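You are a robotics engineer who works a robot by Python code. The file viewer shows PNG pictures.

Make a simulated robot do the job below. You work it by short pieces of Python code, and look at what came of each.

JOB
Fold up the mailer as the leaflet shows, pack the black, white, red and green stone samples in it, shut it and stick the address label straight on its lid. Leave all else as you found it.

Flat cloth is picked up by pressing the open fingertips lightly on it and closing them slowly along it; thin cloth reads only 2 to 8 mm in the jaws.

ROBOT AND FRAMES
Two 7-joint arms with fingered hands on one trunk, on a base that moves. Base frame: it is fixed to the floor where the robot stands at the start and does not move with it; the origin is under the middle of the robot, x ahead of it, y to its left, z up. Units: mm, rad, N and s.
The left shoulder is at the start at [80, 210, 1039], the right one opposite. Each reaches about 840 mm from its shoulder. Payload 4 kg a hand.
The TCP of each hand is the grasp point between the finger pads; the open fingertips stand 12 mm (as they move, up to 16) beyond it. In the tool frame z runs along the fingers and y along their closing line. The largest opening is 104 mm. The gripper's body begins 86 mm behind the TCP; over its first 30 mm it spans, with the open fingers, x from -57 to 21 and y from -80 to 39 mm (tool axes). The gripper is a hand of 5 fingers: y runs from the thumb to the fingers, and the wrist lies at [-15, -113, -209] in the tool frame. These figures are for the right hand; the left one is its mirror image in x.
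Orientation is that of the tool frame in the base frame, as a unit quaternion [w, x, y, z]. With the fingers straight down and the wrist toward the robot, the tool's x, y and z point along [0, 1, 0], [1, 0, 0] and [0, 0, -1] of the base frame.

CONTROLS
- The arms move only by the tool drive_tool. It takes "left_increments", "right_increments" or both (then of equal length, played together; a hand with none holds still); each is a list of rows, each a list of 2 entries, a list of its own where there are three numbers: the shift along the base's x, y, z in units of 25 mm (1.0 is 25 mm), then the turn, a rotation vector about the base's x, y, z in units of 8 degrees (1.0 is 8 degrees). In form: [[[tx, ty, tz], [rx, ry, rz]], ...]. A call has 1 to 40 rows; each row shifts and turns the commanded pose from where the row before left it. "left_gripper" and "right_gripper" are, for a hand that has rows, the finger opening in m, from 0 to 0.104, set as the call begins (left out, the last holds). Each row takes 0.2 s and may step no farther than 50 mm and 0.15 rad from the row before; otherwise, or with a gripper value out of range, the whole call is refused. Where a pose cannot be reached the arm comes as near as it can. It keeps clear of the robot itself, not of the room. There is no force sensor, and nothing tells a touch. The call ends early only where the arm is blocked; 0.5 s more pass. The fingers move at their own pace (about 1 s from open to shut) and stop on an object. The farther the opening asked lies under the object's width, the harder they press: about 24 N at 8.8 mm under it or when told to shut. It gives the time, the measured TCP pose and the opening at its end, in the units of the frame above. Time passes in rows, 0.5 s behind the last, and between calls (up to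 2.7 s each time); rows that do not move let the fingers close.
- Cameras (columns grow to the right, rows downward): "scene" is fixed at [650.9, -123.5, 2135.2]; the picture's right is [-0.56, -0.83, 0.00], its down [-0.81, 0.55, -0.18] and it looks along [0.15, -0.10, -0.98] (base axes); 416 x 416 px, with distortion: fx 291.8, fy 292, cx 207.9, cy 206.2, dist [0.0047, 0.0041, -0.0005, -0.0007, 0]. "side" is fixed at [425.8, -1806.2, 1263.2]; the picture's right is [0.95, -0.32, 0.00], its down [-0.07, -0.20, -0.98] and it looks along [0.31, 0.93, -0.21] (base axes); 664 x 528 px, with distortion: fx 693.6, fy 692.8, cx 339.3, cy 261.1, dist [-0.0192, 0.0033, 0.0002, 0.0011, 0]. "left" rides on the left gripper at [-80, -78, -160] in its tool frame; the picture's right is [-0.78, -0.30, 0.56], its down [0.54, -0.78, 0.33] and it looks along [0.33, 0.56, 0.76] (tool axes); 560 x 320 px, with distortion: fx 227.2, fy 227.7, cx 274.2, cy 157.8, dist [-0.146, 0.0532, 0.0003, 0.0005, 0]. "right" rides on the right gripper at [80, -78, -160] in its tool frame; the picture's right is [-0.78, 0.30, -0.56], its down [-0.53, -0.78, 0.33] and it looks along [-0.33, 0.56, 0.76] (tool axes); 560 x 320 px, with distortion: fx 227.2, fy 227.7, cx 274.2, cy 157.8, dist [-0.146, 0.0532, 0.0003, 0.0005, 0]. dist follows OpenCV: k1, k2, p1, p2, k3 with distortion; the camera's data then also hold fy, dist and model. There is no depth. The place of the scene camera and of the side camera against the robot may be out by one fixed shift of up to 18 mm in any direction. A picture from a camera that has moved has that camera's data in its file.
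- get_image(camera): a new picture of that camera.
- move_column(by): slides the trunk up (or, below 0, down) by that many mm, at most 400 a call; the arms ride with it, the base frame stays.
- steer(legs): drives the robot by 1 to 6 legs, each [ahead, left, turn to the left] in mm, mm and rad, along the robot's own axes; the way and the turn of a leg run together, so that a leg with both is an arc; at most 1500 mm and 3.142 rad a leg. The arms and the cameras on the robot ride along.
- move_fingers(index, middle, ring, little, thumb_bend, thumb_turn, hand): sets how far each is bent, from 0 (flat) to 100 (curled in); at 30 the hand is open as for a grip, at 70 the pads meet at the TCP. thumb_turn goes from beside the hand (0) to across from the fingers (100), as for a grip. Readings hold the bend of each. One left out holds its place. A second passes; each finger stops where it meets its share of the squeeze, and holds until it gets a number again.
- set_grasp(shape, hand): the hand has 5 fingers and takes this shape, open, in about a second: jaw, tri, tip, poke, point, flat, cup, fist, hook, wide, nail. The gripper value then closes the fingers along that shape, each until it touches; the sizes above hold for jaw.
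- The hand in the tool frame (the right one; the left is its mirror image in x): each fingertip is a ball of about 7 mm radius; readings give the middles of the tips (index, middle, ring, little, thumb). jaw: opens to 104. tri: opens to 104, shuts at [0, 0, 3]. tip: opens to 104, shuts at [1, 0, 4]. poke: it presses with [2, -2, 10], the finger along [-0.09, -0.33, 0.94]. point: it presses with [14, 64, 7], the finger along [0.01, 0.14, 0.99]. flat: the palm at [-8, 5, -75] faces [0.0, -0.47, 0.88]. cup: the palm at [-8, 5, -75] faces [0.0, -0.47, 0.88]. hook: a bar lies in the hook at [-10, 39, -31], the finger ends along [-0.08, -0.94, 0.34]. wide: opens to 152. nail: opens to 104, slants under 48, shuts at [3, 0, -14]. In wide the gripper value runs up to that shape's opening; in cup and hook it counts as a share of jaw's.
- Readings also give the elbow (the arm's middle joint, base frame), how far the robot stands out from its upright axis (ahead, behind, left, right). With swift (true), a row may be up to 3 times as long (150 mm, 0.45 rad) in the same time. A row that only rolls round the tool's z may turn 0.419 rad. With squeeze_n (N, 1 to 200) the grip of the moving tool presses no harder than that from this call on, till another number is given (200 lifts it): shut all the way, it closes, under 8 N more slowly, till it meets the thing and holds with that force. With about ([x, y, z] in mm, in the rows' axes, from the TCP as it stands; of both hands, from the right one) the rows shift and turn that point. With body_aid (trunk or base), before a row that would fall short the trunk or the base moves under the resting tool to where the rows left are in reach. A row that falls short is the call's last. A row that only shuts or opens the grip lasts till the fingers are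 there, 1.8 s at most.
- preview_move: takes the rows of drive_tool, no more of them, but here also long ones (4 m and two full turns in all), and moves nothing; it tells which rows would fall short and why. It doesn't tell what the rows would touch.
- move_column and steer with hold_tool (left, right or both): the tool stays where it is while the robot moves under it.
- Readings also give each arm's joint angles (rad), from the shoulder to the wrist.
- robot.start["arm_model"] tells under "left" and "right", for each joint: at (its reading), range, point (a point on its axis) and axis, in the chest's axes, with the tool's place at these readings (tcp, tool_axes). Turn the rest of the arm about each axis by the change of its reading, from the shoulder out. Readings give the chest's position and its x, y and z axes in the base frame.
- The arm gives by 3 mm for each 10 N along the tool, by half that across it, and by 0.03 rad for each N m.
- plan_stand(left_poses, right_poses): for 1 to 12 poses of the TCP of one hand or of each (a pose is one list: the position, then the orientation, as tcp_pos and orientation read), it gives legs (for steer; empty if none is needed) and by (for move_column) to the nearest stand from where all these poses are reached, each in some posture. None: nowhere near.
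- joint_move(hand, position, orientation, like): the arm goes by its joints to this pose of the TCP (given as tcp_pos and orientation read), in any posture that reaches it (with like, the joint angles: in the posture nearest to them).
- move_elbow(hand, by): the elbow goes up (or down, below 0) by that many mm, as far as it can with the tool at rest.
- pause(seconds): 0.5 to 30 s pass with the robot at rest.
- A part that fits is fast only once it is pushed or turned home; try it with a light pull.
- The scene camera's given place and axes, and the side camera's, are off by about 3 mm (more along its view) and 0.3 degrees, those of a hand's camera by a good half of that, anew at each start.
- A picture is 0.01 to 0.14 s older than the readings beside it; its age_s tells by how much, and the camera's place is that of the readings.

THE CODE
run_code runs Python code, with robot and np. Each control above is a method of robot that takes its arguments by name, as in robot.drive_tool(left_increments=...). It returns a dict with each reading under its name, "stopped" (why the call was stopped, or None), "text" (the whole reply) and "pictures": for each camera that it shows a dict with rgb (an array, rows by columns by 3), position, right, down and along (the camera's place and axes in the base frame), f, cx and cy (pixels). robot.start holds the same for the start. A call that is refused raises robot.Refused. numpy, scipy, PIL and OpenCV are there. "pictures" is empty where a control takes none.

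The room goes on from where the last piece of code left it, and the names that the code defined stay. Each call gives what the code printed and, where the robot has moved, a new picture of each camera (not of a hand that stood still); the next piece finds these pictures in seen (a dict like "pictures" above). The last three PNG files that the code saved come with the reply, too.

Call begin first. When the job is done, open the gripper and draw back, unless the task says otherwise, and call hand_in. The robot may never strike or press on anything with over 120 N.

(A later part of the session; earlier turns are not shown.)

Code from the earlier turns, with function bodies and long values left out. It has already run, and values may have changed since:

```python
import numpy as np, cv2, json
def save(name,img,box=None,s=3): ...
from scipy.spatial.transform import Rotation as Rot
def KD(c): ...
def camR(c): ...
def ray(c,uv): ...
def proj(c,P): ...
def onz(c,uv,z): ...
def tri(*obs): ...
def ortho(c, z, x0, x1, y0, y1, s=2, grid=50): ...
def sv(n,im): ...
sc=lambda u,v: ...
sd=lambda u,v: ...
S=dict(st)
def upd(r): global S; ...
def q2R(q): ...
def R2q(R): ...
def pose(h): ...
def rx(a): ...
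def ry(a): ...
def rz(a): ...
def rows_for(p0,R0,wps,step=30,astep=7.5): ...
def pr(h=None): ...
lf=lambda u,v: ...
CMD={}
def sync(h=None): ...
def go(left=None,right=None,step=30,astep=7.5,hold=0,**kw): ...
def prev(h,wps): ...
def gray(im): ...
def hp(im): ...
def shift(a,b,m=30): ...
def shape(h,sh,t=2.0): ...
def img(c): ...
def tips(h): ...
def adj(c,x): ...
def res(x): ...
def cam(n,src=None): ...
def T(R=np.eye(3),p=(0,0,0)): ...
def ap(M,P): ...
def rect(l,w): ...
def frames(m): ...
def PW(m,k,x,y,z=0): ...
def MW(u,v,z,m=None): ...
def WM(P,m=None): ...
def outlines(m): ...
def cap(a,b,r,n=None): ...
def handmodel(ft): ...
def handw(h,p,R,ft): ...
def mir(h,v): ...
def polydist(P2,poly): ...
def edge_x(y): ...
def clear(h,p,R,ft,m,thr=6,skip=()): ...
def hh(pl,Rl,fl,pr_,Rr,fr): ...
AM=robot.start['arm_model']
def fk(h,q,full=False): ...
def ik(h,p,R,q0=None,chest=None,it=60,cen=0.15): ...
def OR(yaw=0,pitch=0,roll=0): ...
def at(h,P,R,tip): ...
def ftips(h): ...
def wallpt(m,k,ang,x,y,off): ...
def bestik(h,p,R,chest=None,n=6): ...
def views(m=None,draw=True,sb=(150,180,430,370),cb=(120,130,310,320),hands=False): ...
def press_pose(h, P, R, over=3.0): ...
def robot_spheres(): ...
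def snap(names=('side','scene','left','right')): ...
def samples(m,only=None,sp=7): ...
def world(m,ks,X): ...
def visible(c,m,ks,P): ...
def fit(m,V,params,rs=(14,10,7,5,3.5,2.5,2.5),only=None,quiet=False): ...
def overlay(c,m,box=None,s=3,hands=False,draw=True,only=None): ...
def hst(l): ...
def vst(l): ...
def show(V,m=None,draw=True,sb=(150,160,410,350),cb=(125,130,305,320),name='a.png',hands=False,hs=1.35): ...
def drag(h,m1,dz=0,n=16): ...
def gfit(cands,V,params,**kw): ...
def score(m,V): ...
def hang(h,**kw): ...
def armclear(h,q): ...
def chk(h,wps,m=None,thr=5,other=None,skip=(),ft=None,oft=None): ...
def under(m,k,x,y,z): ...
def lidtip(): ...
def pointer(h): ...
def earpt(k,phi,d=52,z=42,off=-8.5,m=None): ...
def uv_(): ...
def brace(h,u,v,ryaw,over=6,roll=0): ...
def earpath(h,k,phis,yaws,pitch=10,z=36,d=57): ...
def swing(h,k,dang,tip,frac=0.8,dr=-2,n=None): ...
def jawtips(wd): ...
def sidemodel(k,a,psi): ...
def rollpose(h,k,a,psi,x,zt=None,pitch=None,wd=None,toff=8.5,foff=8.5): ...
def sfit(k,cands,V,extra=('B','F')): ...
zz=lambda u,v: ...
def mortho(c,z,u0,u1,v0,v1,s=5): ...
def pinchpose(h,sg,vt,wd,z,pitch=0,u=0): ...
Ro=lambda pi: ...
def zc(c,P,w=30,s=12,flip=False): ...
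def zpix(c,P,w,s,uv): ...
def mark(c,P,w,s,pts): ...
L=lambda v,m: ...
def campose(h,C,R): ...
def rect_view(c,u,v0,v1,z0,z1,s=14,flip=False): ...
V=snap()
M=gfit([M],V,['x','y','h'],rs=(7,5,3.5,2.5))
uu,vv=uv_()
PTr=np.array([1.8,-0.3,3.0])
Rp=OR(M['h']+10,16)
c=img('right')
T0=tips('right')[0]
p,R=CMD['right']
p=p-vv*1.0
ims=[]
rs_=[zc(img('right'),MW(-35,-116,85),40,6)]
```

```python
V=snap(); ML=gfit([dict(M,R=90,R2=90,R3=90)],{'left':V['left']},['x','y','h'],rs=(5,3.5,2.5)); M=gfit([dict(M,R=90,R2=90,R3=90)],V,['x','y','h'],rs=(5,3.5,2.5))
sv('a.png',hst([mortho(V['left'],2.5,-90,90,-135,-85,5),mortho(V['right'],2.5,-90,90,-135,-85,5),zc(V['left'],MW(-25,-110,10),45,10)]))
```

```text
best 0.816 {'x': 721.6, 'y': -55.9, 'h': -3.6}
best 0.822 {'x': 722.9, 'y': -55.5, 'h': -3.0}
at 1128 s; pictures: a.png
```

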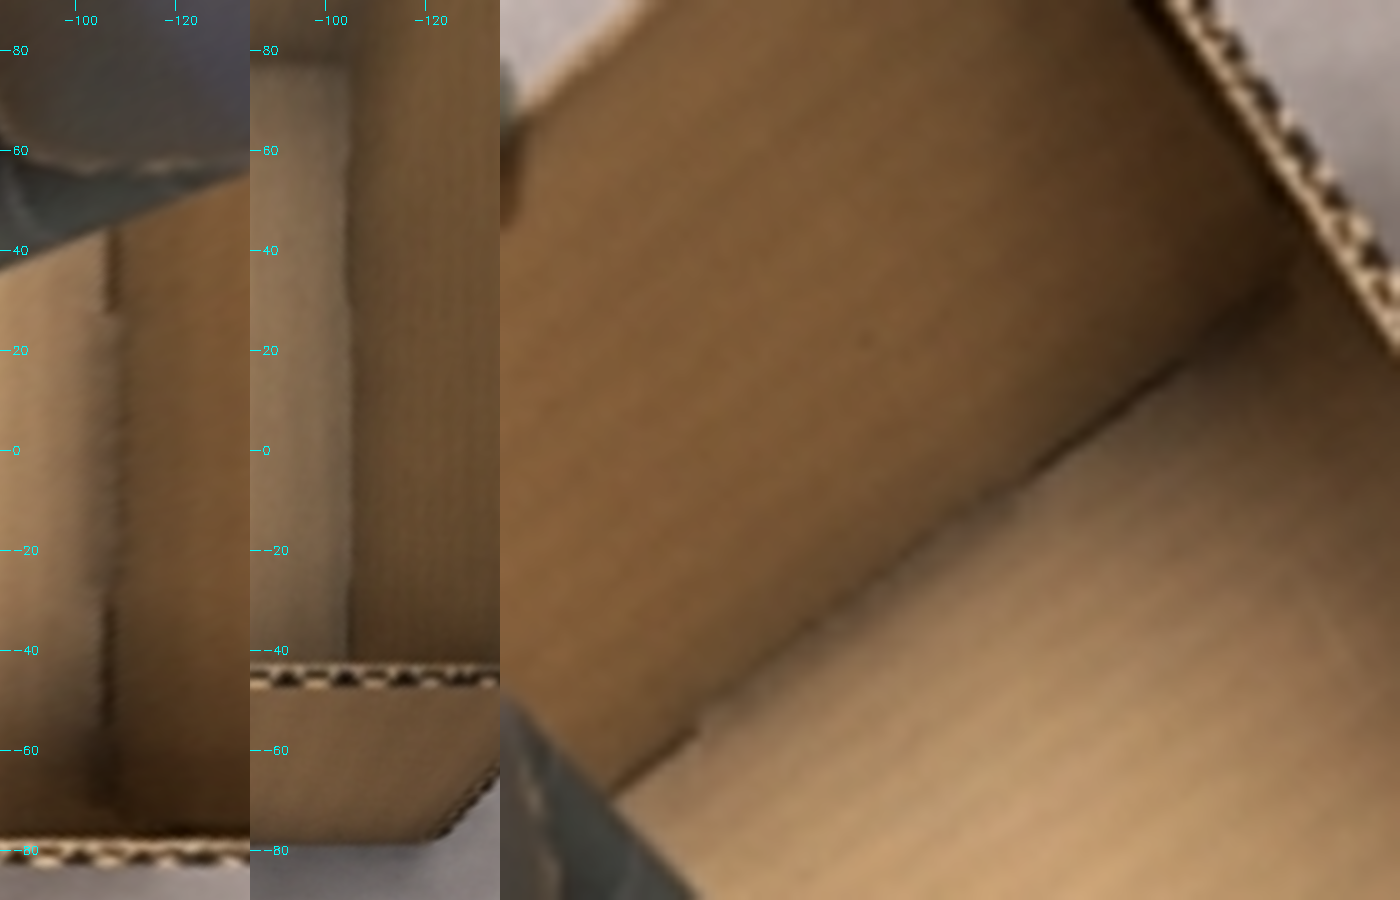

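```python
pl,Rl=CMD['left']; go(left=(pl+[0,0,20]+vv*10,Rl),step=8)
FL=pointer('left'); print(FL.round().tolist()); IT=FL[0]
Rq=OR(M['h']-88,-8)
w=[at('left',MW(-8,v,22),Rq,IT) for v in (-85,-99,-107)]
chk('left',w,sidemodel('R',90,175),thr=8)
go(left=w[:1],step=8); sync('left'); go(left=w[1:2],step=3); print(WM(tips('left'))[0],WM(tips('right'))[0])
p,R=CMD['right']; PRESS=(p.copy(),R)
go(right=(p+[0,0,7],R),step=2); print(WM(tips('right'))[0])
go(left=w[2:],step=1.5,hold=2); print(WM(tips('left'))[0],WM(tips('right'))[0])
V=snap(); sv('a.png',hst([mortho(V['left'],2.5,-90,90,-135,-85,5),mortho(V['right'],2.5,-90,90,-135,-85,5),zc(V['left'],MW(-25,-110,10),45,10)]))
```

```text
left err [-0.4  0.6  1.9] 0.3
[[8.0, 58.0, 2.0], [-10.0, -8.0, -58.0], [-25.0, -10.0, -63.0], [-38.0, -10.0, -67.0], [18.0, 32.0, -27.0]]
0 [720. -83. 883.] ik 0.0 0.65 arm 141 hh (17.9, 'index_p', 'index') {}
1 [719. -97. 883.] ik 0.0 0.69 arm 147 hh (6.3, 'index_p', 'index') {'R3:index_p': 3.0, 'R3:index_m': 0.1, 'R3:index': 1.1}
2 [ 718. -105.  883.] ik 0.0 0.71 arm 151 hh (-0.2, 'index_p', 'index') {'FR:index_p': 4.8, 'FR:index_m': 2.8, 'FR:index': 3.8, 'R:index_p': 2.2, 'R:index_m': 1.7, 'R:index': 2.7, 'R2:index_p': 2.1, 'R2:index_m': 6.1, 'R3:index_p': -5.0, 'R3:index_m': -7.8, 'R3:index': -6.8}
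left err [-0.2 -0.9 -1.5] 0.3
left err [-0.6  1.4  1.9] 0.3
[ -8.8 -97.7  24.1] [ -20.2 -117.5   89.2]
right err [ 1.  -0.2  1.6] 0.2
[ -17.3 -118.9   89.1]
left err [ 1.5  0.6 -0.1] 0.4
[  -6.8 -109.2   21.8] [ -22.3 -118.5   88.3]
at 1142 s; pictures: scene, left, side, a.png
```

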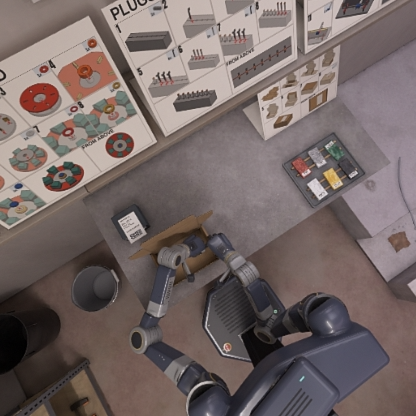

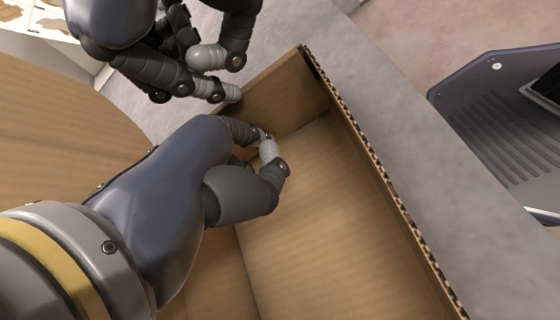

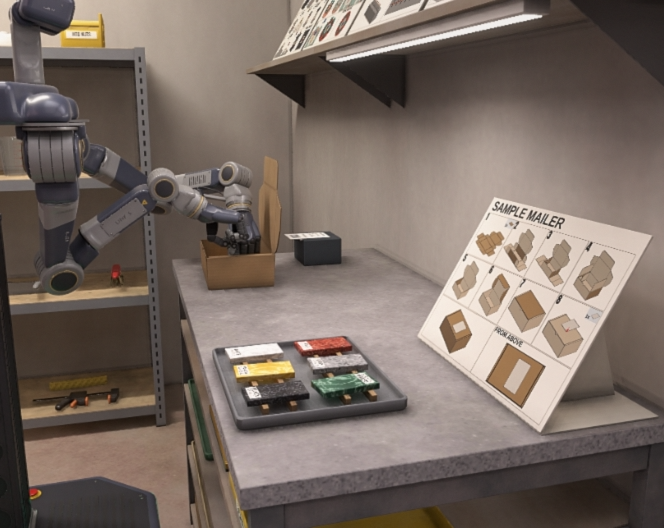

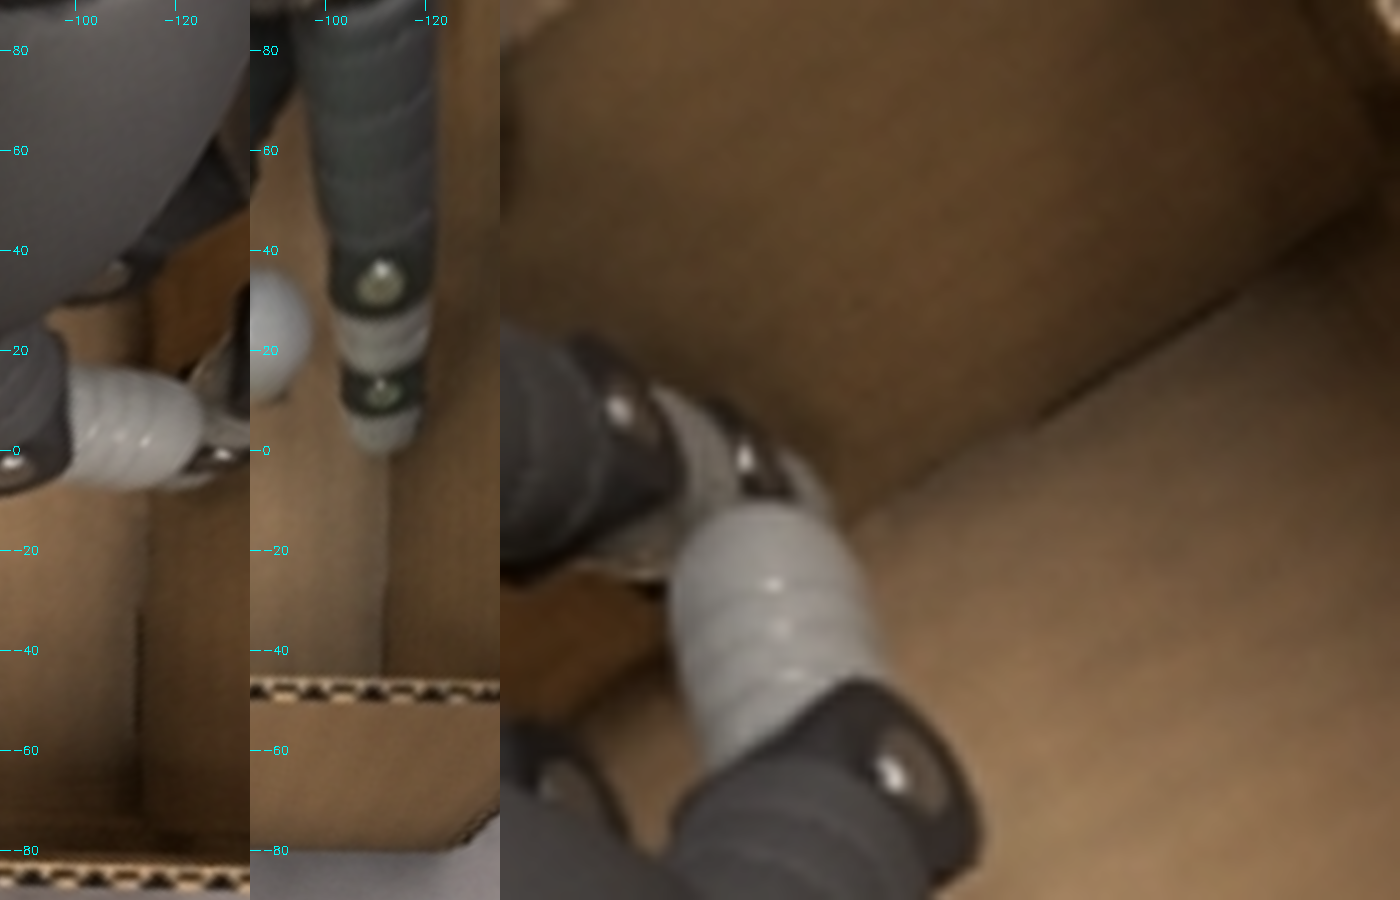

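```python
M=gfit([dict(M,R=90,R2=90,R3=90)],V,['x','y','h'],rs=(7,5,3.5,2.5)); print(WM(tips('left'))[0],WM(tips('right'))[0],S['left_bend'],S['right_bend'])
sv('a.png',hst([mortho(V['left'],2.5,-90,90,-135,-85,5),mortho(V['right'],2.5,-90,90,-135,-85,5),overlay(V['right'],M,(100,60,330,310),3.6,draw=False)]))
```

```text
best 0.835 {'x': 721.8, 'y': -61.0, 'h': -3.9}
[  -4.4 -103.7   21.8] [ -19.8 -113.3   88.3] [28.0, 100.0, 100.0, 100.0, 99.0, 87.0] [74.0, 93.0, 95.0, 96.0, 100.0, 100.0]
at 1142 s; pictures: a.png
```

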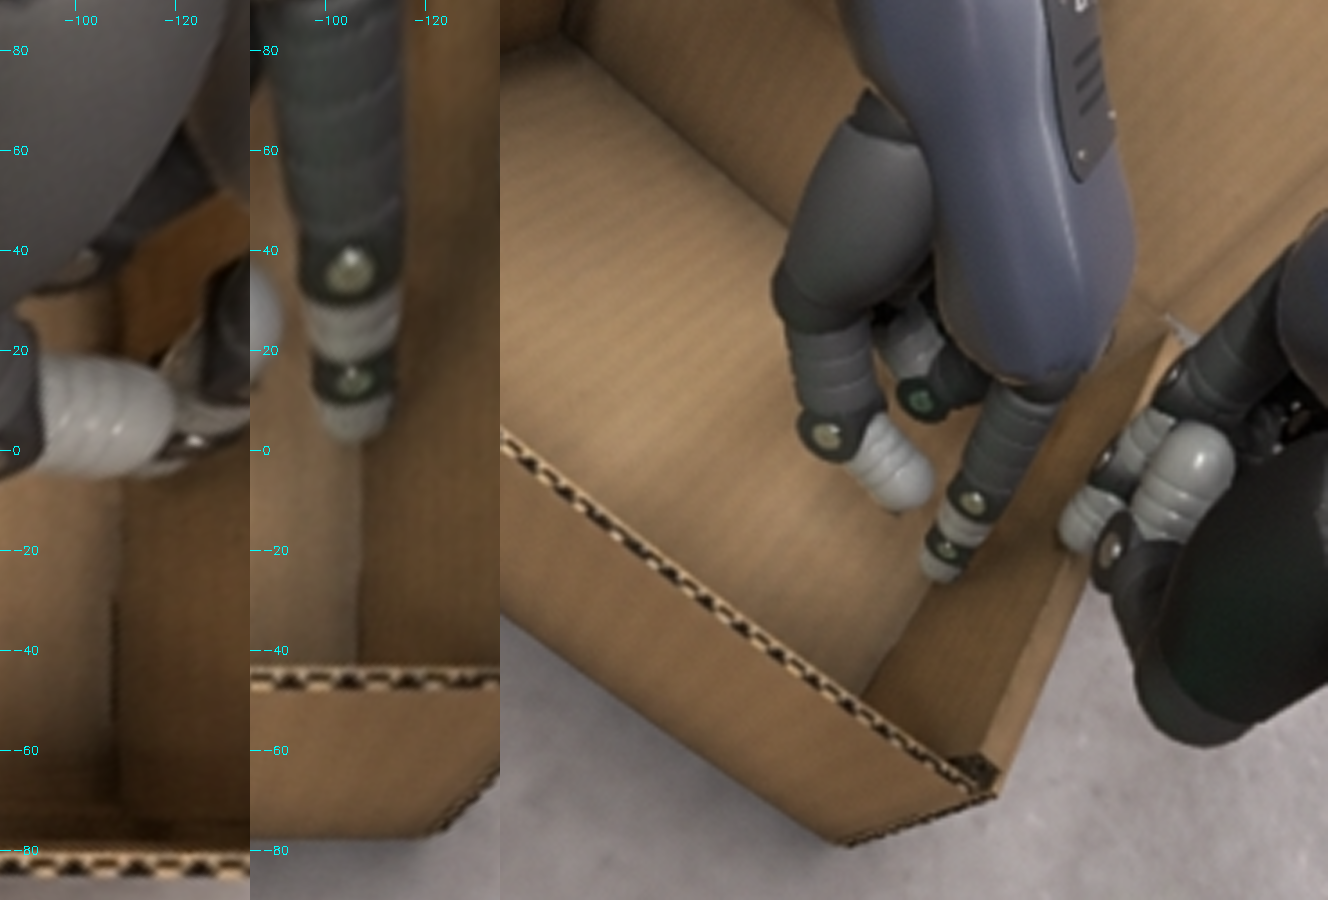

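```python
uu,vv=uv_(); p,R=CMD['right']; pl,Rl=CMD['left']
go(right=[(p+[0,0,10],R),(p+[0,0,45]-vv*10,R)],left=[(pl+vv*15,Rl),(pl+vv*70+[0,0,15],Rl)],step=6)
upd(robot.set_grasp(shape='jaw',hand='right')); upd(robot.set_grasp(shape='tri',hand='left'))
Rl=OR(M['h']-88,0.8,0)
pp=pinchpose('right',-1,138,50,110,u=10)
go(right=pp,right_gripper=0.05,left=(MW(-5,39,40),Rl),left_gripper=0.104,step=12,astep=7,hold=3); sync()
V=snap(); M=sfit('R',((90,170),),V)
pl,_=press_pose('left',MW(-5,39,0),Rl,6)
go(left=(pl+[0,0,10],Rl),right=pinchpose('right',-1,138,50,18,u=10),step=8); go(left=(pl,Rl),step=3)
c0=img('left')
for wd,z in ((34,18),(20,18),(9,18)):
    go(right=pinchpose('right',-1,131.5,max(wd,10),z,u=10)+(4,),right_gripper=wd/1000,hold=1); print(wd,S['right_grip_width'],WM(tips('right'))[[0,1,2,4]].round(1).tolist())
go(right=CMD['right'],right_gripper=0.0,hold=2); print(S['right_grip_width'],WM(tips('right'))[[0,1,2,4]].round(1).tolist())
c1=img('left')
go(right=pinchpose('right',-1,137,40,18,u=10)+(5,),right_gripper=0.04,hold=10); c2=img('left')
sv('a.png',hst([mark(c,MW(-35,-100,20),40,6,[(L(-113,M),(0,255,0)),(L(-97,M),(255,0,0))]) for c in (c0,c1,c2)]))
```

```text
left err [0.3 1.4 0.4] 0.2
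right err [ -9.9 -12.3  14.5] 56.6
best 0.84 {'x': 723.3, 'y': -61.4, 'h': -4.0, 'R': 90.4, 'R3': 80.3, 'B': 87.4, 'F': 89.2}
psi 165.3
left err [ 0.5  1.3 16.3] 0.3
right err [-12.  -10.4 104.4] 55.5
left err [-0.1  1.5 16.3] 0.3
right err [-11.4 -10.1 102.8] 55.5
34 33.8 [[5.5, -99.7, 124.1], [15.0, -112.5, 125.7], [25.3, -126.2, 129.1], [-30.3, -132.8, 116.8]]
right err [-12.   -4.7 102. ] 55.5
20 22.2 [[-0.0, -105.0, 122.8], [10.4, -118.6, 124.3], [18.5, -131.5, 127.2], [-25.2, -130.1, 118.2]]
right err [-11.7  -3.8 103.4] 56.1
9 7.8 [[-5.2, -112.9, 122.5], [4.2, -126.5, 123.7], [13.7, -139.1, 127.8], [-20.2, -130.7, 119.9]]
right err [-11.6  -3.7 103.4] 56.1
0.1 [[-10.1, -116.8, 121.5], [-2.3, -130.1, 123.3], [7.3, -144.2, 126.4], [-10.3, -124.1, 124.7]]
right err [-11.6  -4.5 103.6] 56.1
at 1160 s; pictures: scene, right, left, side, a.png
```

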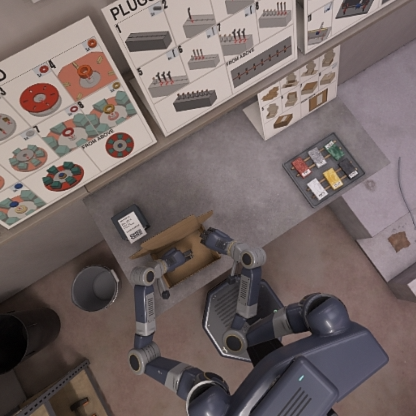

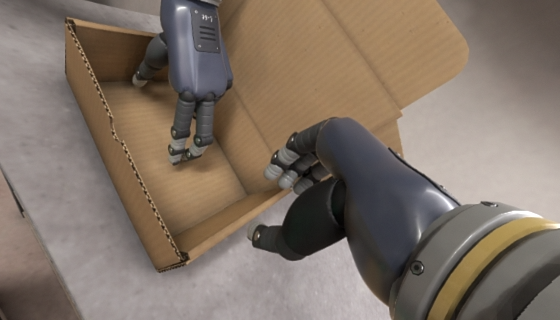

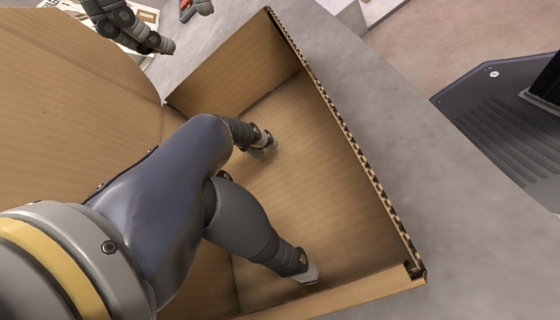

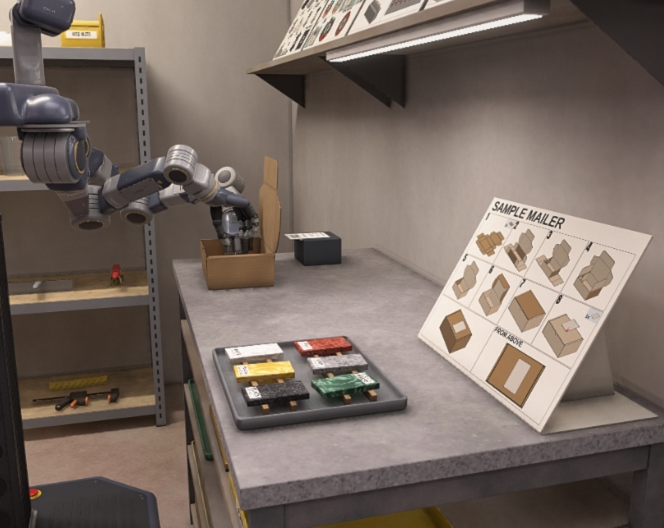

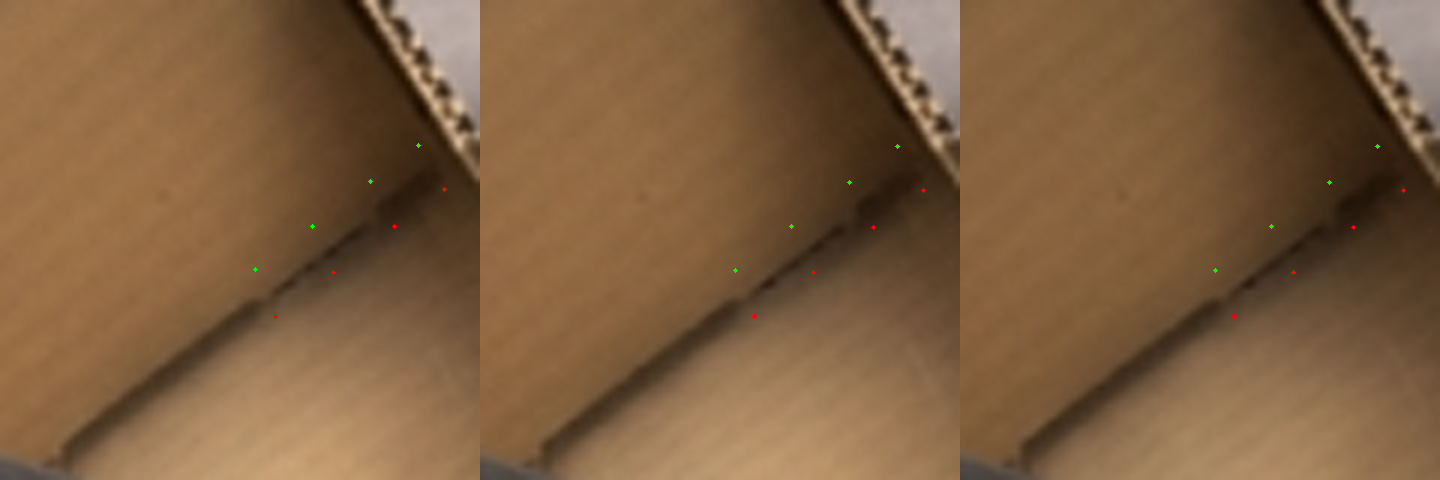

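```python
print(S['text'][:600] if 'text' in S else '')
_go=go
def go(left=None,right=None,tol=14,**kw):
    r=_go(left=left,right=right,**kw)
    bad=bool(r['stopped'])
    for h,w in (('left',left),('right',right)):
        if w is not None:
            p,R=pose(h); a=np.degrees(np.linalg.norm(Rot.from_matrix(R@CMD[h][1].T).as_rotvec()))
            if np.linalg.norm(p-CMD[h][0])>tol or a>7: bad=True
    if bad:
        print(r['stopped'],r['text'][:500]); sync(); raise RuntimeError('move missed')
    return r
sync(); pr(); print(WM(tips('left'))[[0,1,4]])
```

```text
taken
left tcp [720.8 -20.8 873.4] z [-0.0, -0.02, -1.0] y [-0.04, -1.0, 0.02] w 101.5 elb [496.3, 259.2, 1006.3] q [0.67, 0.96, -1.19, 1.41, 1.46, -1.44, -1.03]
right tcp [ 704.  -175.7  976.1] z [0.2, 0.05, -0.98] y [0.84, 0.51, 0.2] w 37.6 elb [374.6, -63.3, 1046.7] q [1.84, -1.1, -1.73, 2.11, -0.45, -1.54, -1.13]
t 1160.2
[[-12.2 -19.2  20. ]
 [  4.6 -18.4  20.4]
 [ -7.3 100.3  19.2]]
at 1160 s; pictures: none, as the robot has not moved
```

```python
p,R=CMD['right']
w=[(p+[-20,-20,70],R),(np.array([640,-330,1120.]),OR(10,10)),(np.array([620,-480,1130.]),OR(10,10))]
print(prev('right',w))
q=np.array(S['right_joint angles'])
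for P,RR in w:
    q,e,mg,el=ik('right',P,RR,q); print(q.round(2),e,mg,el.round())
print(ik('right',w[-1][0],OR(60,10),[1.002,1.23,-0.977,1.045,1.906,-1.868,-1.431]))
```

```text
right hand would fall short: row 1, 2, 3, 4, 5, 6, 7, 8 (row 1: joint 1, 2 at its end (1 is at the shoulder); short by 20.0 mm and 0.0 rad; another posture of the arm reaches the last pose; with body_aid the robot looks for a place from which the rows are in reach)
right fingertips at the last pose, as now bent (base frame): [[645.0, -469.0, 1130.0], [648.0, -486.0, 1130.0], [650.0, -501.0, 1134.0], [654.0, -516.0, 1146.0], [593.0, -484.0, 1121.0]]
[ 1.9 -1.1 -2.   2.2 -0.6 -1.8 -1.1] 75.5 0.0 [ 382.  -62. 1058.]
[ 1.9 -1.1 -2.3  2.4 -1.2 -2.  -1.6] 350.1 0.0 [ 384.  -64. 1054.]
[ 1.9 -1.1 -2.2  2.4 -1.4 -2.  -2.5] 689.7 0.0 [ 384.  -64. 1054.]
(array([ 1.5,  1.4, -0.9,  1.6,  2.1, -1.7, -0.8]), 0.0, 0.26, array([ 327.6, -619.7, 1124.2]))
at 1160 s; pictures: scene, side
```

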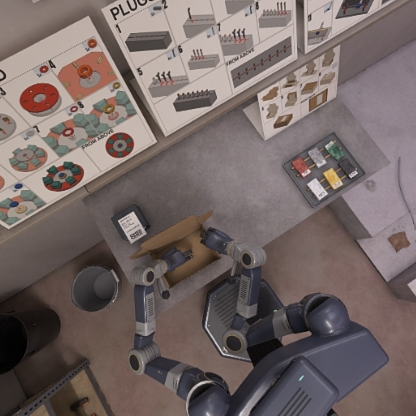

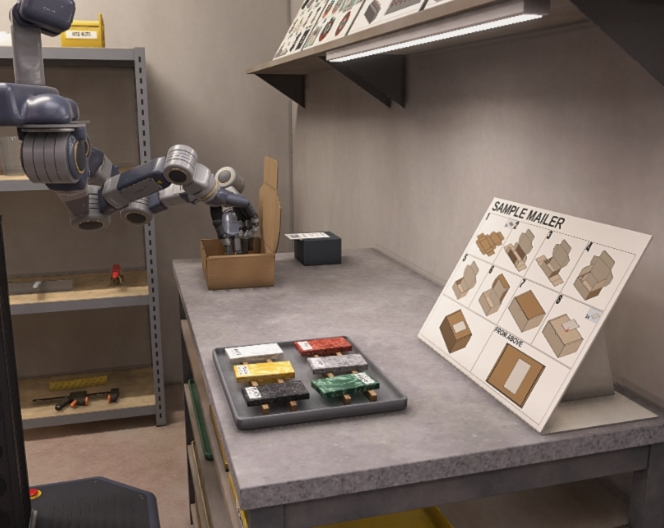

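```python
def swivel(h,p,R,q0,sgn,n=80,ds=0.06):
    q=np.array(q0,float); out=[]; prevn=None; rg=np.array(AM[h]['range'])
    for i in range(n):
        pp,RR,pts,axs=fk(h,q,True); J=np.r_[np.cross(axs,pp-pts).T/300,axs.T]; nv=np.linalg.svd(J)[2][-1]
        if prevn is None: nv=nv*np.sign(nv[0])*sgn
        elif nv@prevn<0: nv=-nv
        prevn=nv; q,e,mg,el=ik(h,p,R,q+ds*nv,it=5,cen=0)
        if e>1.5 or mg<=0: break
        out.append((q.copy(),mg,el))
    return out
q0=np.array(S['right_joint angles']); p,R=CMD['right']
for nm,(P,RR) in dict(now=(p,R),a=(p+[-10,-20,0],OR(10,35)),b=(p+[0,-70,0],OR(10,60))).items():
    q,e,mg,el=ik('right',P,RR,q0); print(nm,q.round(2),e,mg,el.round())
    for sg in (1,-1):
        o=swivel('right',P,RR,q,sg); print('  ',sg,[(t[0][:3].round(1).tolist(),t[2].round().tolist()) for t in o[::12]+o[-1:]])
```

```text
now [ 1.9 -1.  -1.8  2.1 -0.4 -1.6 -1. ] 4.6 0.0 [ 373.  -85. 1016.]
   1 []
   -1 []
a [ 1.1 -0.5 -1.3  2.3 -0.2 -0.9 -0.3] 0.0 0.28 [ 236. -218.  920.]
   1 [([1.1, -0.5, -1.3], [234.0, -209.0, 924.0]), ([1.3, -0.9, -1.2], [234.0, -109.0, 998.0]), ([1.4, -1.1, -1.2], [252.0, -61.0, 1063.0])]
   -1 [([1.0, -0.4, -1.2], [237.0, -227.0, 916.0]), ([0.6, -0.2, -0.9], [260.0, -306.0, 893.0]), ([0.1, -0.1, -0.5], [271.0, -332.0, 891.0]), ([-0.5, -0.1, 0.0], [278.0, -347.0, 891.0]), ([-1.0, -0.1, 0.5], [285.0, -361.0, 891.0]), ([-1.5, -0.2, 1.0], [299.0, -388.0, 894.0]), ([-1.9, -0.4, 1.2], [335.0, -442.0, 910.0])]
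b [ 0.8 -0.6 -0.6  2.1  1.4 -0.5 -1.7] 0.0 0.44 [ 187. -215.  942.]
   1 [([0.8, -0.6, -0.6], [190.0, -207.0, 944.0]), ([1.3, -0.8, -0.8], [243.0, -108.0, 995.0]), ([1.7, -1.1, -0.7], [342.0, -47.0, 1076.0]), ([1.7, -1.1, -0.7], [342.0, -47.0, 1076.0])]
   -1 [([0.7, -0.5, -0.6], [185.0, -223.0, 939.0]), ([0.2, -0.4, -0.2], [177.0, -306.0, 924.0]), ([-0.1, -0.4, -0.0], [181.0, -345.0, 922.0]), ([-0.2, -0.4, 0.0], [182.0, -350.0, 922.0]), ([-0.2, -0.4, 0.0], [182.0, -353.0, 922.0]), ([-0.2, -0.4, 0.0], [183.0, -355.0, 922.0]), ([-0.2, -0.4, 0.1], [183.0, -359.0, 922.0]), ([-0.3, -0.4, 0.1], [185.0, -366.0, 922.0])]
at 1160 s; pictures: none, as the robot has not moved
```

```python
p,R=CMD['right']
w=[(p+[-5,-15,4],OR(15,30)),(p+[0,-70,15],OR(10,60)),(np.array([720,-400,1060.]),OR(5,70))]
print(prev('right',w)); chk('right',w,thr=15)
```

```text
right hand would fall short: row 4 (row 4: the arm would meet the robot's body; short by 5.0 mm and 0.052 rad; another posture of the arm reaches the last pose; with body_aid the robot looks for a place from which the rows are in reach)
right fingertips at the last pose, as now bent (base frame): [[732.0, -392.0, 1084.0], [733.0, -409.0, 1084.0], [731.0, -425.0, 1085.0], [722.0, -441.0, 1092.0], [713.0, -400.0, 1032.0]]
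0 [ 699. -191.  980.] ik 0.0 0.29 arm 195 hh 104 {}
1 [ 704. -246.  991.] ik 0.0 0.4 arm 126 hh 158 {}
2 [ 720. -400. 1060.] ik 0.0 0.44 arm 141 hh 309 {}
at 1160 s; pictures: scene, side
```

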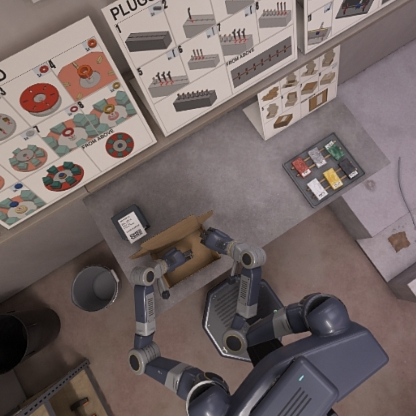

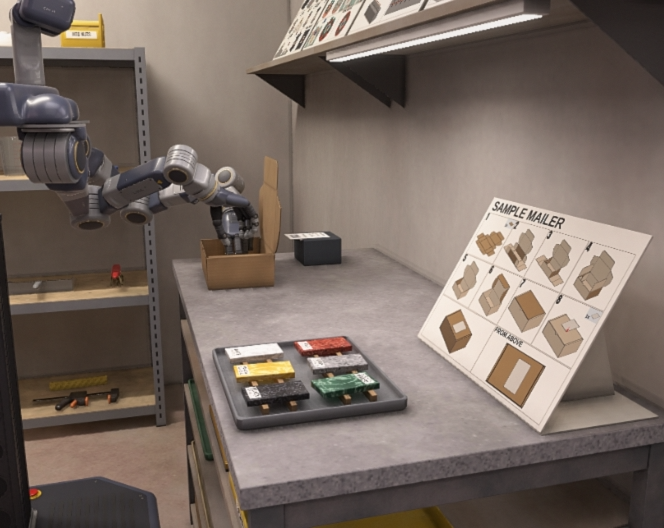

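```python
p,R=CMD['right']
cands=[[(p+[10,-5,-3],OR(22,28)),(p+[25,-60,0],OR(15,55)),(np.array([780,-330,1020.]),OR(5,70)),(np.array([780,-420,1080.]),OR(5,70))],
[(p+[15,-10,-3],OR(15,35)),(p+[40,-70,0],OR(5,60)),(np.array([790,-330,1020.]),OR(0,70)),(np.array([790,-420,1080.]),OR(0,70))],
[(p+[5,0,-8],OR(28,35)),(p+[15,-30,0],OR(28,62)),(np.array([760,-300,1000.]),OR(15,72)),(np.array([780,-420,1080.]),OR(5,70))]]
for w in cands: prev('right',w)
chk('right',cands[0],thr=15)
```

```text
0 [ 714. -181.  973.] ik 0.0 0.23 arm 178 hh 89 {}
1 [ 729. -236.  976.] ik 0.0 0.46 arm 115 hh 143 {}
2 [ 780. -330. 1020.] ik 0.0 0.63 arm 85 hh 209 {}
3 [ 780. -420. 1080.] ik 0.0 0.59 arm 121 hh 302 {}
at 1160 s; pictures: scene, side
```

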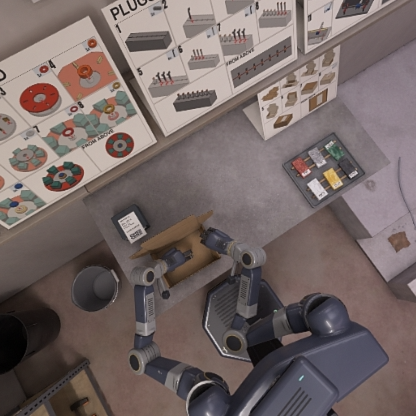

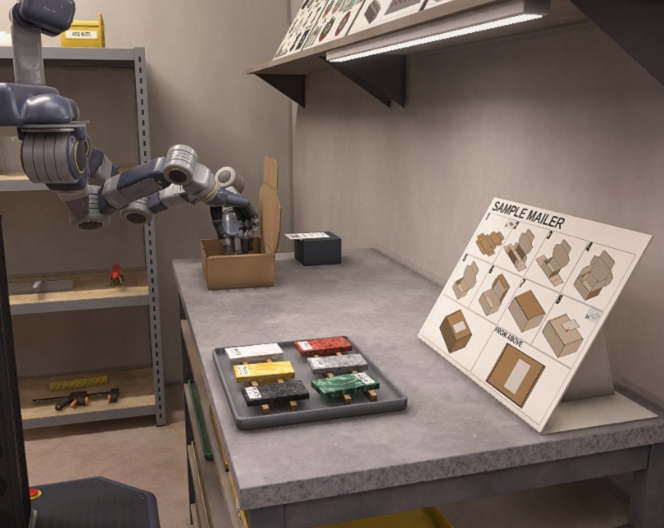

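```python
ok=None
for w in cands:
    t=prev('right',w); print(t[:160])
    if ok is None and t.startswith('every row'): ok=w
if ok:
    go(right=ok,step=18,astep=6); pr('right')
    Pn=np.array([700,-470,1130.]); Rn=OR(60,25); q,e,mg,el=ik('right',Pn,Rn,[1.002,1.23,-0.977,1.045,1.906,-1.868,-1.431]); print(q.round(2),e,mg,el)
    q0=np.array(S['right_joint angles'])
    for t in np.linspace(0,1,9):
        pp,RR,pts,_=fk('right',q0+t*(q-q0),True); print((pp+S['chest position']).round(),(pts[[3,5]]+S['chest position']).round().tolist())
```

```text
every row is in reach
right fingertips at the last pose, as now bent (base frame): [[792.0, -412.0, 1103.0], [793.0, -429.0, 1103.0], [791.0, -446.0, 1105.0], [
every row is in reach
right fingertips at the last pose, as now bent (base frame): [[802.0, -413.0, 1103.0], [803.0, -430.0, 1103.0], [799.0, -446.0, 1105.0], [
every row is in reach
right fingertips at the last pose, as now bent (base frame): [[792.0, -412.0, 1103.0], [794.0, -429.0, 1103.0], [791.0, -446.0, 1105.0], [
right tcp [ 779.8 -420.9 1079.9] z [0.93, 0.09, -0.35] y [0.35, 0.04, 0.94] w 37.7 elb [301.8, -364.4, 888.9] q [1.54, 0.16, -1.09, 1.98, 1.44, -0.48, -1.1]
t 1165.4
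[ 1.3  1.3 -0.8  1.4  2.  -1.7 -0.9] 0.0 0.35 [ 385.3 -600.8 1085.1]
[ 777. -422. 1083.] [[305.0, -366.0, 891.0], [545.0, -459.0, 1047.0]]
[ 782. -417. 1060.] [[309.0, -407.0, 899.0], [555.0, -489.0, 1051.0]]
[ 781. -418. 1044.] [[315.0, -445.0, 913.0], [565.0, -519.0, 1062.0]]
[ 775. -424. 1037.] [[324.0, -481.0, 931.0], [576.0, -548.0, 1081.0]]
[ 765. -434. 1039.] [[334.0, -514.0, 955.0], [586.0, -576.0, 1106.0]]
[ 753. -444. 1050.] [[346.0, -543.0, 982.0], [596.0, -601.0, 1139.0]]
[ 738. -455. 1070.] [[359.0, -567.0, 1013.0], [605.0, -621.0, 1178.0]]
[ 720. -464. 1097.] [[372.0, -587.0, 1048.0], [612.0, -635.0, 1223.0]]
[ 700. -470. 1131.] [[385.0, -601.0, 1085.0], [617.0, -643.0, 1272.0]]
at 1165 s; pictures: scene, right, side
```

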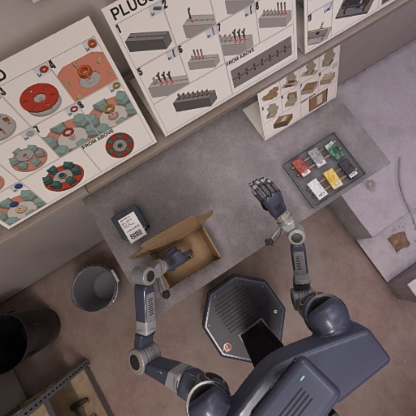

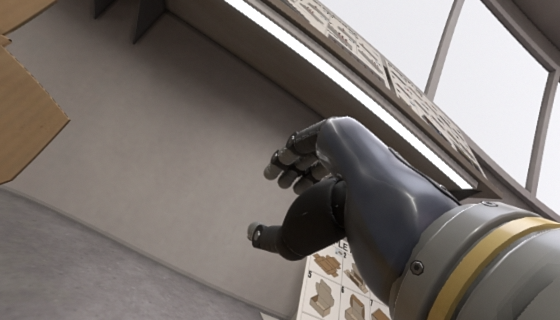

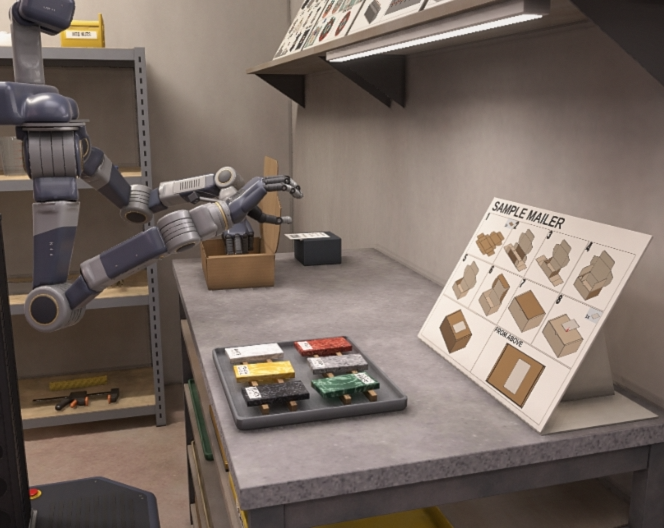

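```python
upd(robot.joint_move(hand='right',position=Pn.tolist(),orientation=list(R2q(Rn)),like=q.tolist())); sync(); pr('right')
V=snap(); M=sfit('R',((90,168),),V)
pp=pinchpose('right',-1,138,50,115,u=10)
go(right=[(pp[0]+[0,-60,40],pp[1]),pp],right_gripper=0.05,step=20); sync()
Rl=OR(M['h']-88,0.8,0); pl,_=press_pose('left',MW(-5,37,0),Rl,6)
go(left=(pl+[0,0,10],Rl),right=pinchpose('right',-1,138,50,18,u=10),step=8); go(left=(pl,Rl),step=3)
c0=img('left')
for wd,z in ((34,18),(20,18),(9,18)):
    go(right=pinchpose('right',-1,131.5,max(wd,10),z,u=10)+(4,),right_gripper=wd/1000,hold=1); print(wd,S['right_grip_width'],WM(tips('right'))[[0,1,2,4]].round(1).tolist())
go(right=CMD['right'],right_gripper=0.0,hold=2); print(S['right_grip_width'],WM(tips('right'))[[0,1,2,4]].round(1).tolist())
c1=img('left')
go(right=pinchpose('right',-1,137,40,18,u=10)+(5,),right_gripper=0.04,hold=10); c2=img('left')
sv('a.png',hst([mark(c,MW(-35,-100,20),40,6,[(L(-113,M),(0,255,0)),(L(-97,M),(255,0,0))]) for c in (c0,c1,c2)]))
```

```text
right tcp [ 699.9 -470.2 1129.2] z [0.21, 0.37, -0.9] y [0.45, 0.78, 0.43] w 37.7 elb [346.7, -619.3, 1137.8] q [1.43, 1.43, -1.08, 1.36, 2.29, -1.48, -1.0]
t 1169.0
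best 0.851 {'x': 722.5, 'y': -60.7, 'h': -3.9, 'R': 89.6, 'R3': 81.8, 'B': 87.1, 'F': 90.4}
psi 165.8
right err [ 0.8 -1.7  0.1] 0.3
right err [-1.5  2.6 -0.4] 0.3
left err [ 1.4 -0.   4.8] 1.0
right err [-2.2  2.4  0.5] 0.4
34 32.3 [[-8.1, -82.9, 18.6], [8.6, -81.4, 18.1], [23.9, -80.4, 22.0], [-2.6, -131.7, 17.5]]
right err [-1.2  1.3 -0.7] 0.3
20 17.1 [[-7.5, -103.2, 18.1], [8.9, -98.0, 17.8], [25.7, -103.3, 19.6], [-2.6, -128.8, 19.4]]
right err [-1.3  3.6  0.3] 0.5
9 9.2 [[-7.9, -107.9, 17.5], [9.0, -105.6, 18.7], [26.3, -107.4, 21.8], [-1.1, -128.9, 20.3]]
right err [-1.4  3.1  0.3] 0.5
6.4 [[-10.6, -108.5, 18.4], [9.4, -108.0, 19.3], [25.8, -108.7, 20.8], [-2.7, -126.6, 19.8]]
right err [-1.2  1.1  0.8] 0.2
at 1188 s; pictures: scene, right, left, side, a.png
```

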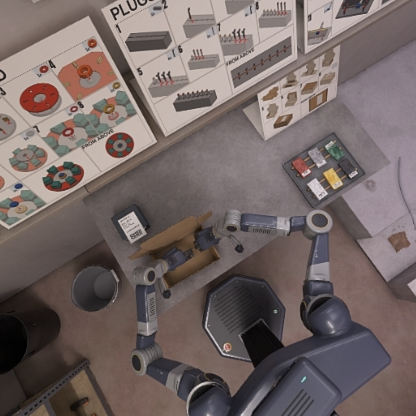

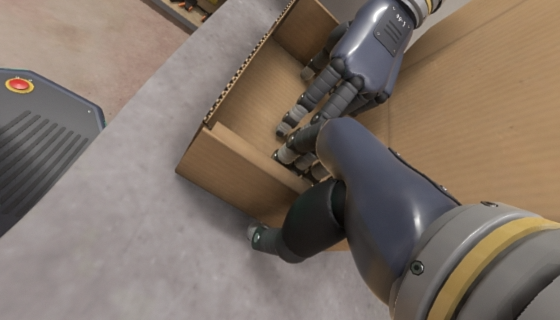

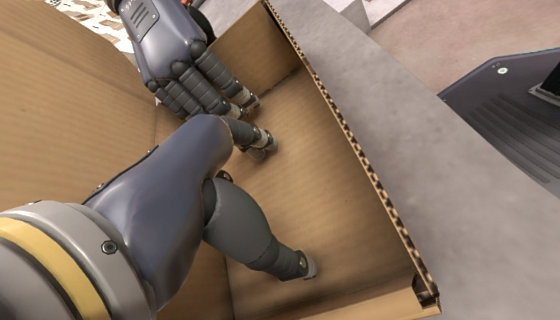

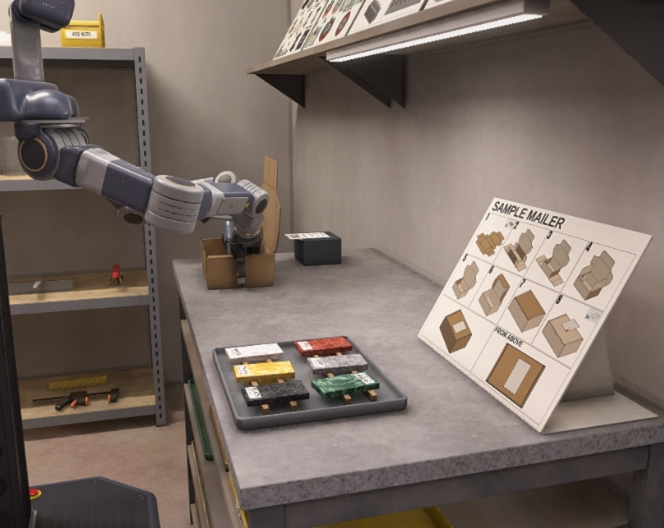

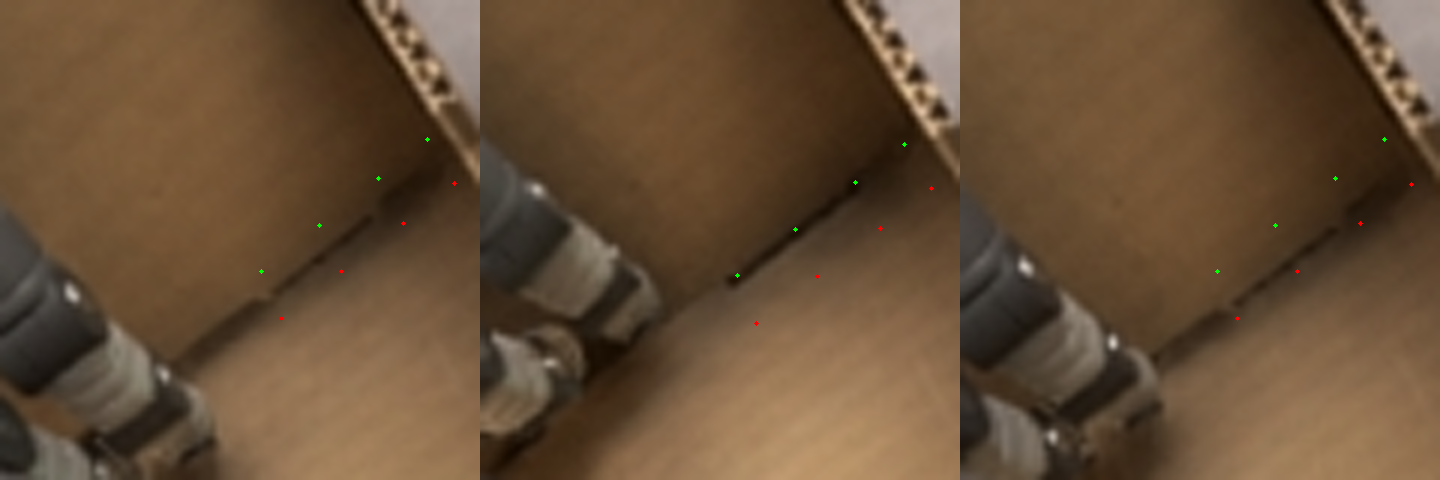

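```python
V=snap(); M=sfit('R',((90,168),),V)
go(right=pinchpose('right',-1,135,40,18,u=18),step=4)
for wd,z in ((28,18),(18,18),(9,18)):
    go(right=pinchpose('right',-1,130.5,max(wd,10),z,u=18)+(3,),right_gripper=wd/1000,hold=1)
go(right=CMD['right'],right_gripper=0.0,squeeze_n=10,hold=2); print(S['right_grip_width'],WM(tips('right'))[[0,1,2,4]].round(1).tolist())
p,R=CMD['left']; go(left=[(p+[0,0,12],R),(p+[0,0,110]-vv*4,R)],step=12); shape('left','poke',2.0)
V=snap(); M=gfit([dict(M,R=90,R2=90,R3=90)],V,['x','y','h'],rs=(7,5,3.5,2.5))
Rp=OR(M['h']-70,19,10); PT=np.array([1.8,0.5,3.3])
w=[at('left',MW(-55,-60,140),Rp,PT),at('left',MW(-52,-112,112),Rp,PT),at('left',MW(-52,-117,97),Rp,PT),at('left',MW(-52,-117,86),Rp,PT)]
chk('left',w,thr=5)
go(left=w[:2],step=15); sync('left'); go(left=w[2:3],step=5)
V=snap(); M=gfit([M],V,['x','y','h'],rs=(7,5,3.5,2.5)); T0=tips('left')[0]; print(WM(T0))
P0=MW(-60,-117,84)
sv('a.png',hst([mark(V[n],P0,40,9,[([T0],(255,0,0)),([MW(u,-114.5,82) for u in range(-75,-25,10)],(0,255,0))]) for n in ('left','right')]))
```

```text
best 0.86 {'x': 722.1, 'y': -58.9, 'h': -4.5, 'R': 90.0, 'R3': 79.5, 'B': 87.2, 'F': 90.0}
psi 163.5
right err [-0.7  1.7  0. ] 0.1
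right err [-1.   1.7 -0.2] 0.1
right err [-2.2  3.6  0.7] 0.5
right err [-2.3  3.7  1. ] 0.4
9.3 [[0.6, -106.1, 19.2], [16.3, -104.5, 19.5], [33.0, -105.0, 22.0], [6.3, -125.6, 20.8]]
left err [1.6 1.3 1.7] 0.0
best 0.837 {'x': 723.3, 'y': -57.6, 'h': -5.2}
0 [ 664. -111.  994.] ik 0.0 0.57 arm 122 hh 55 {}
1 [ 662. -163.  966.] ik 0.0 0.63 arm 106 hh (32.2, 'ring_p', 'palm') {}
2 [ 662. -168.  951.] ik 0.0 0.64 arm 104 hh (20.7, 'ring_p', 'palm') {}
3 [ 662. -168.  940.] ik 0.0 0.66 arm 105 hh (15.0, 'ring_p', 'palm') {'FR:index': 4.9, 'R:index': 1.5, 'R2:index': -0.6, 'R3:index': -0.6}
left err [2.  0.3 0.6] 0.4
best 0.842 {'x': 723.6, 'y': -58.5, 'h': -5.0}
[ -54.6 -115.8   98.5]
at 1210 s; pictures: scene, right, left, side, a.png
```

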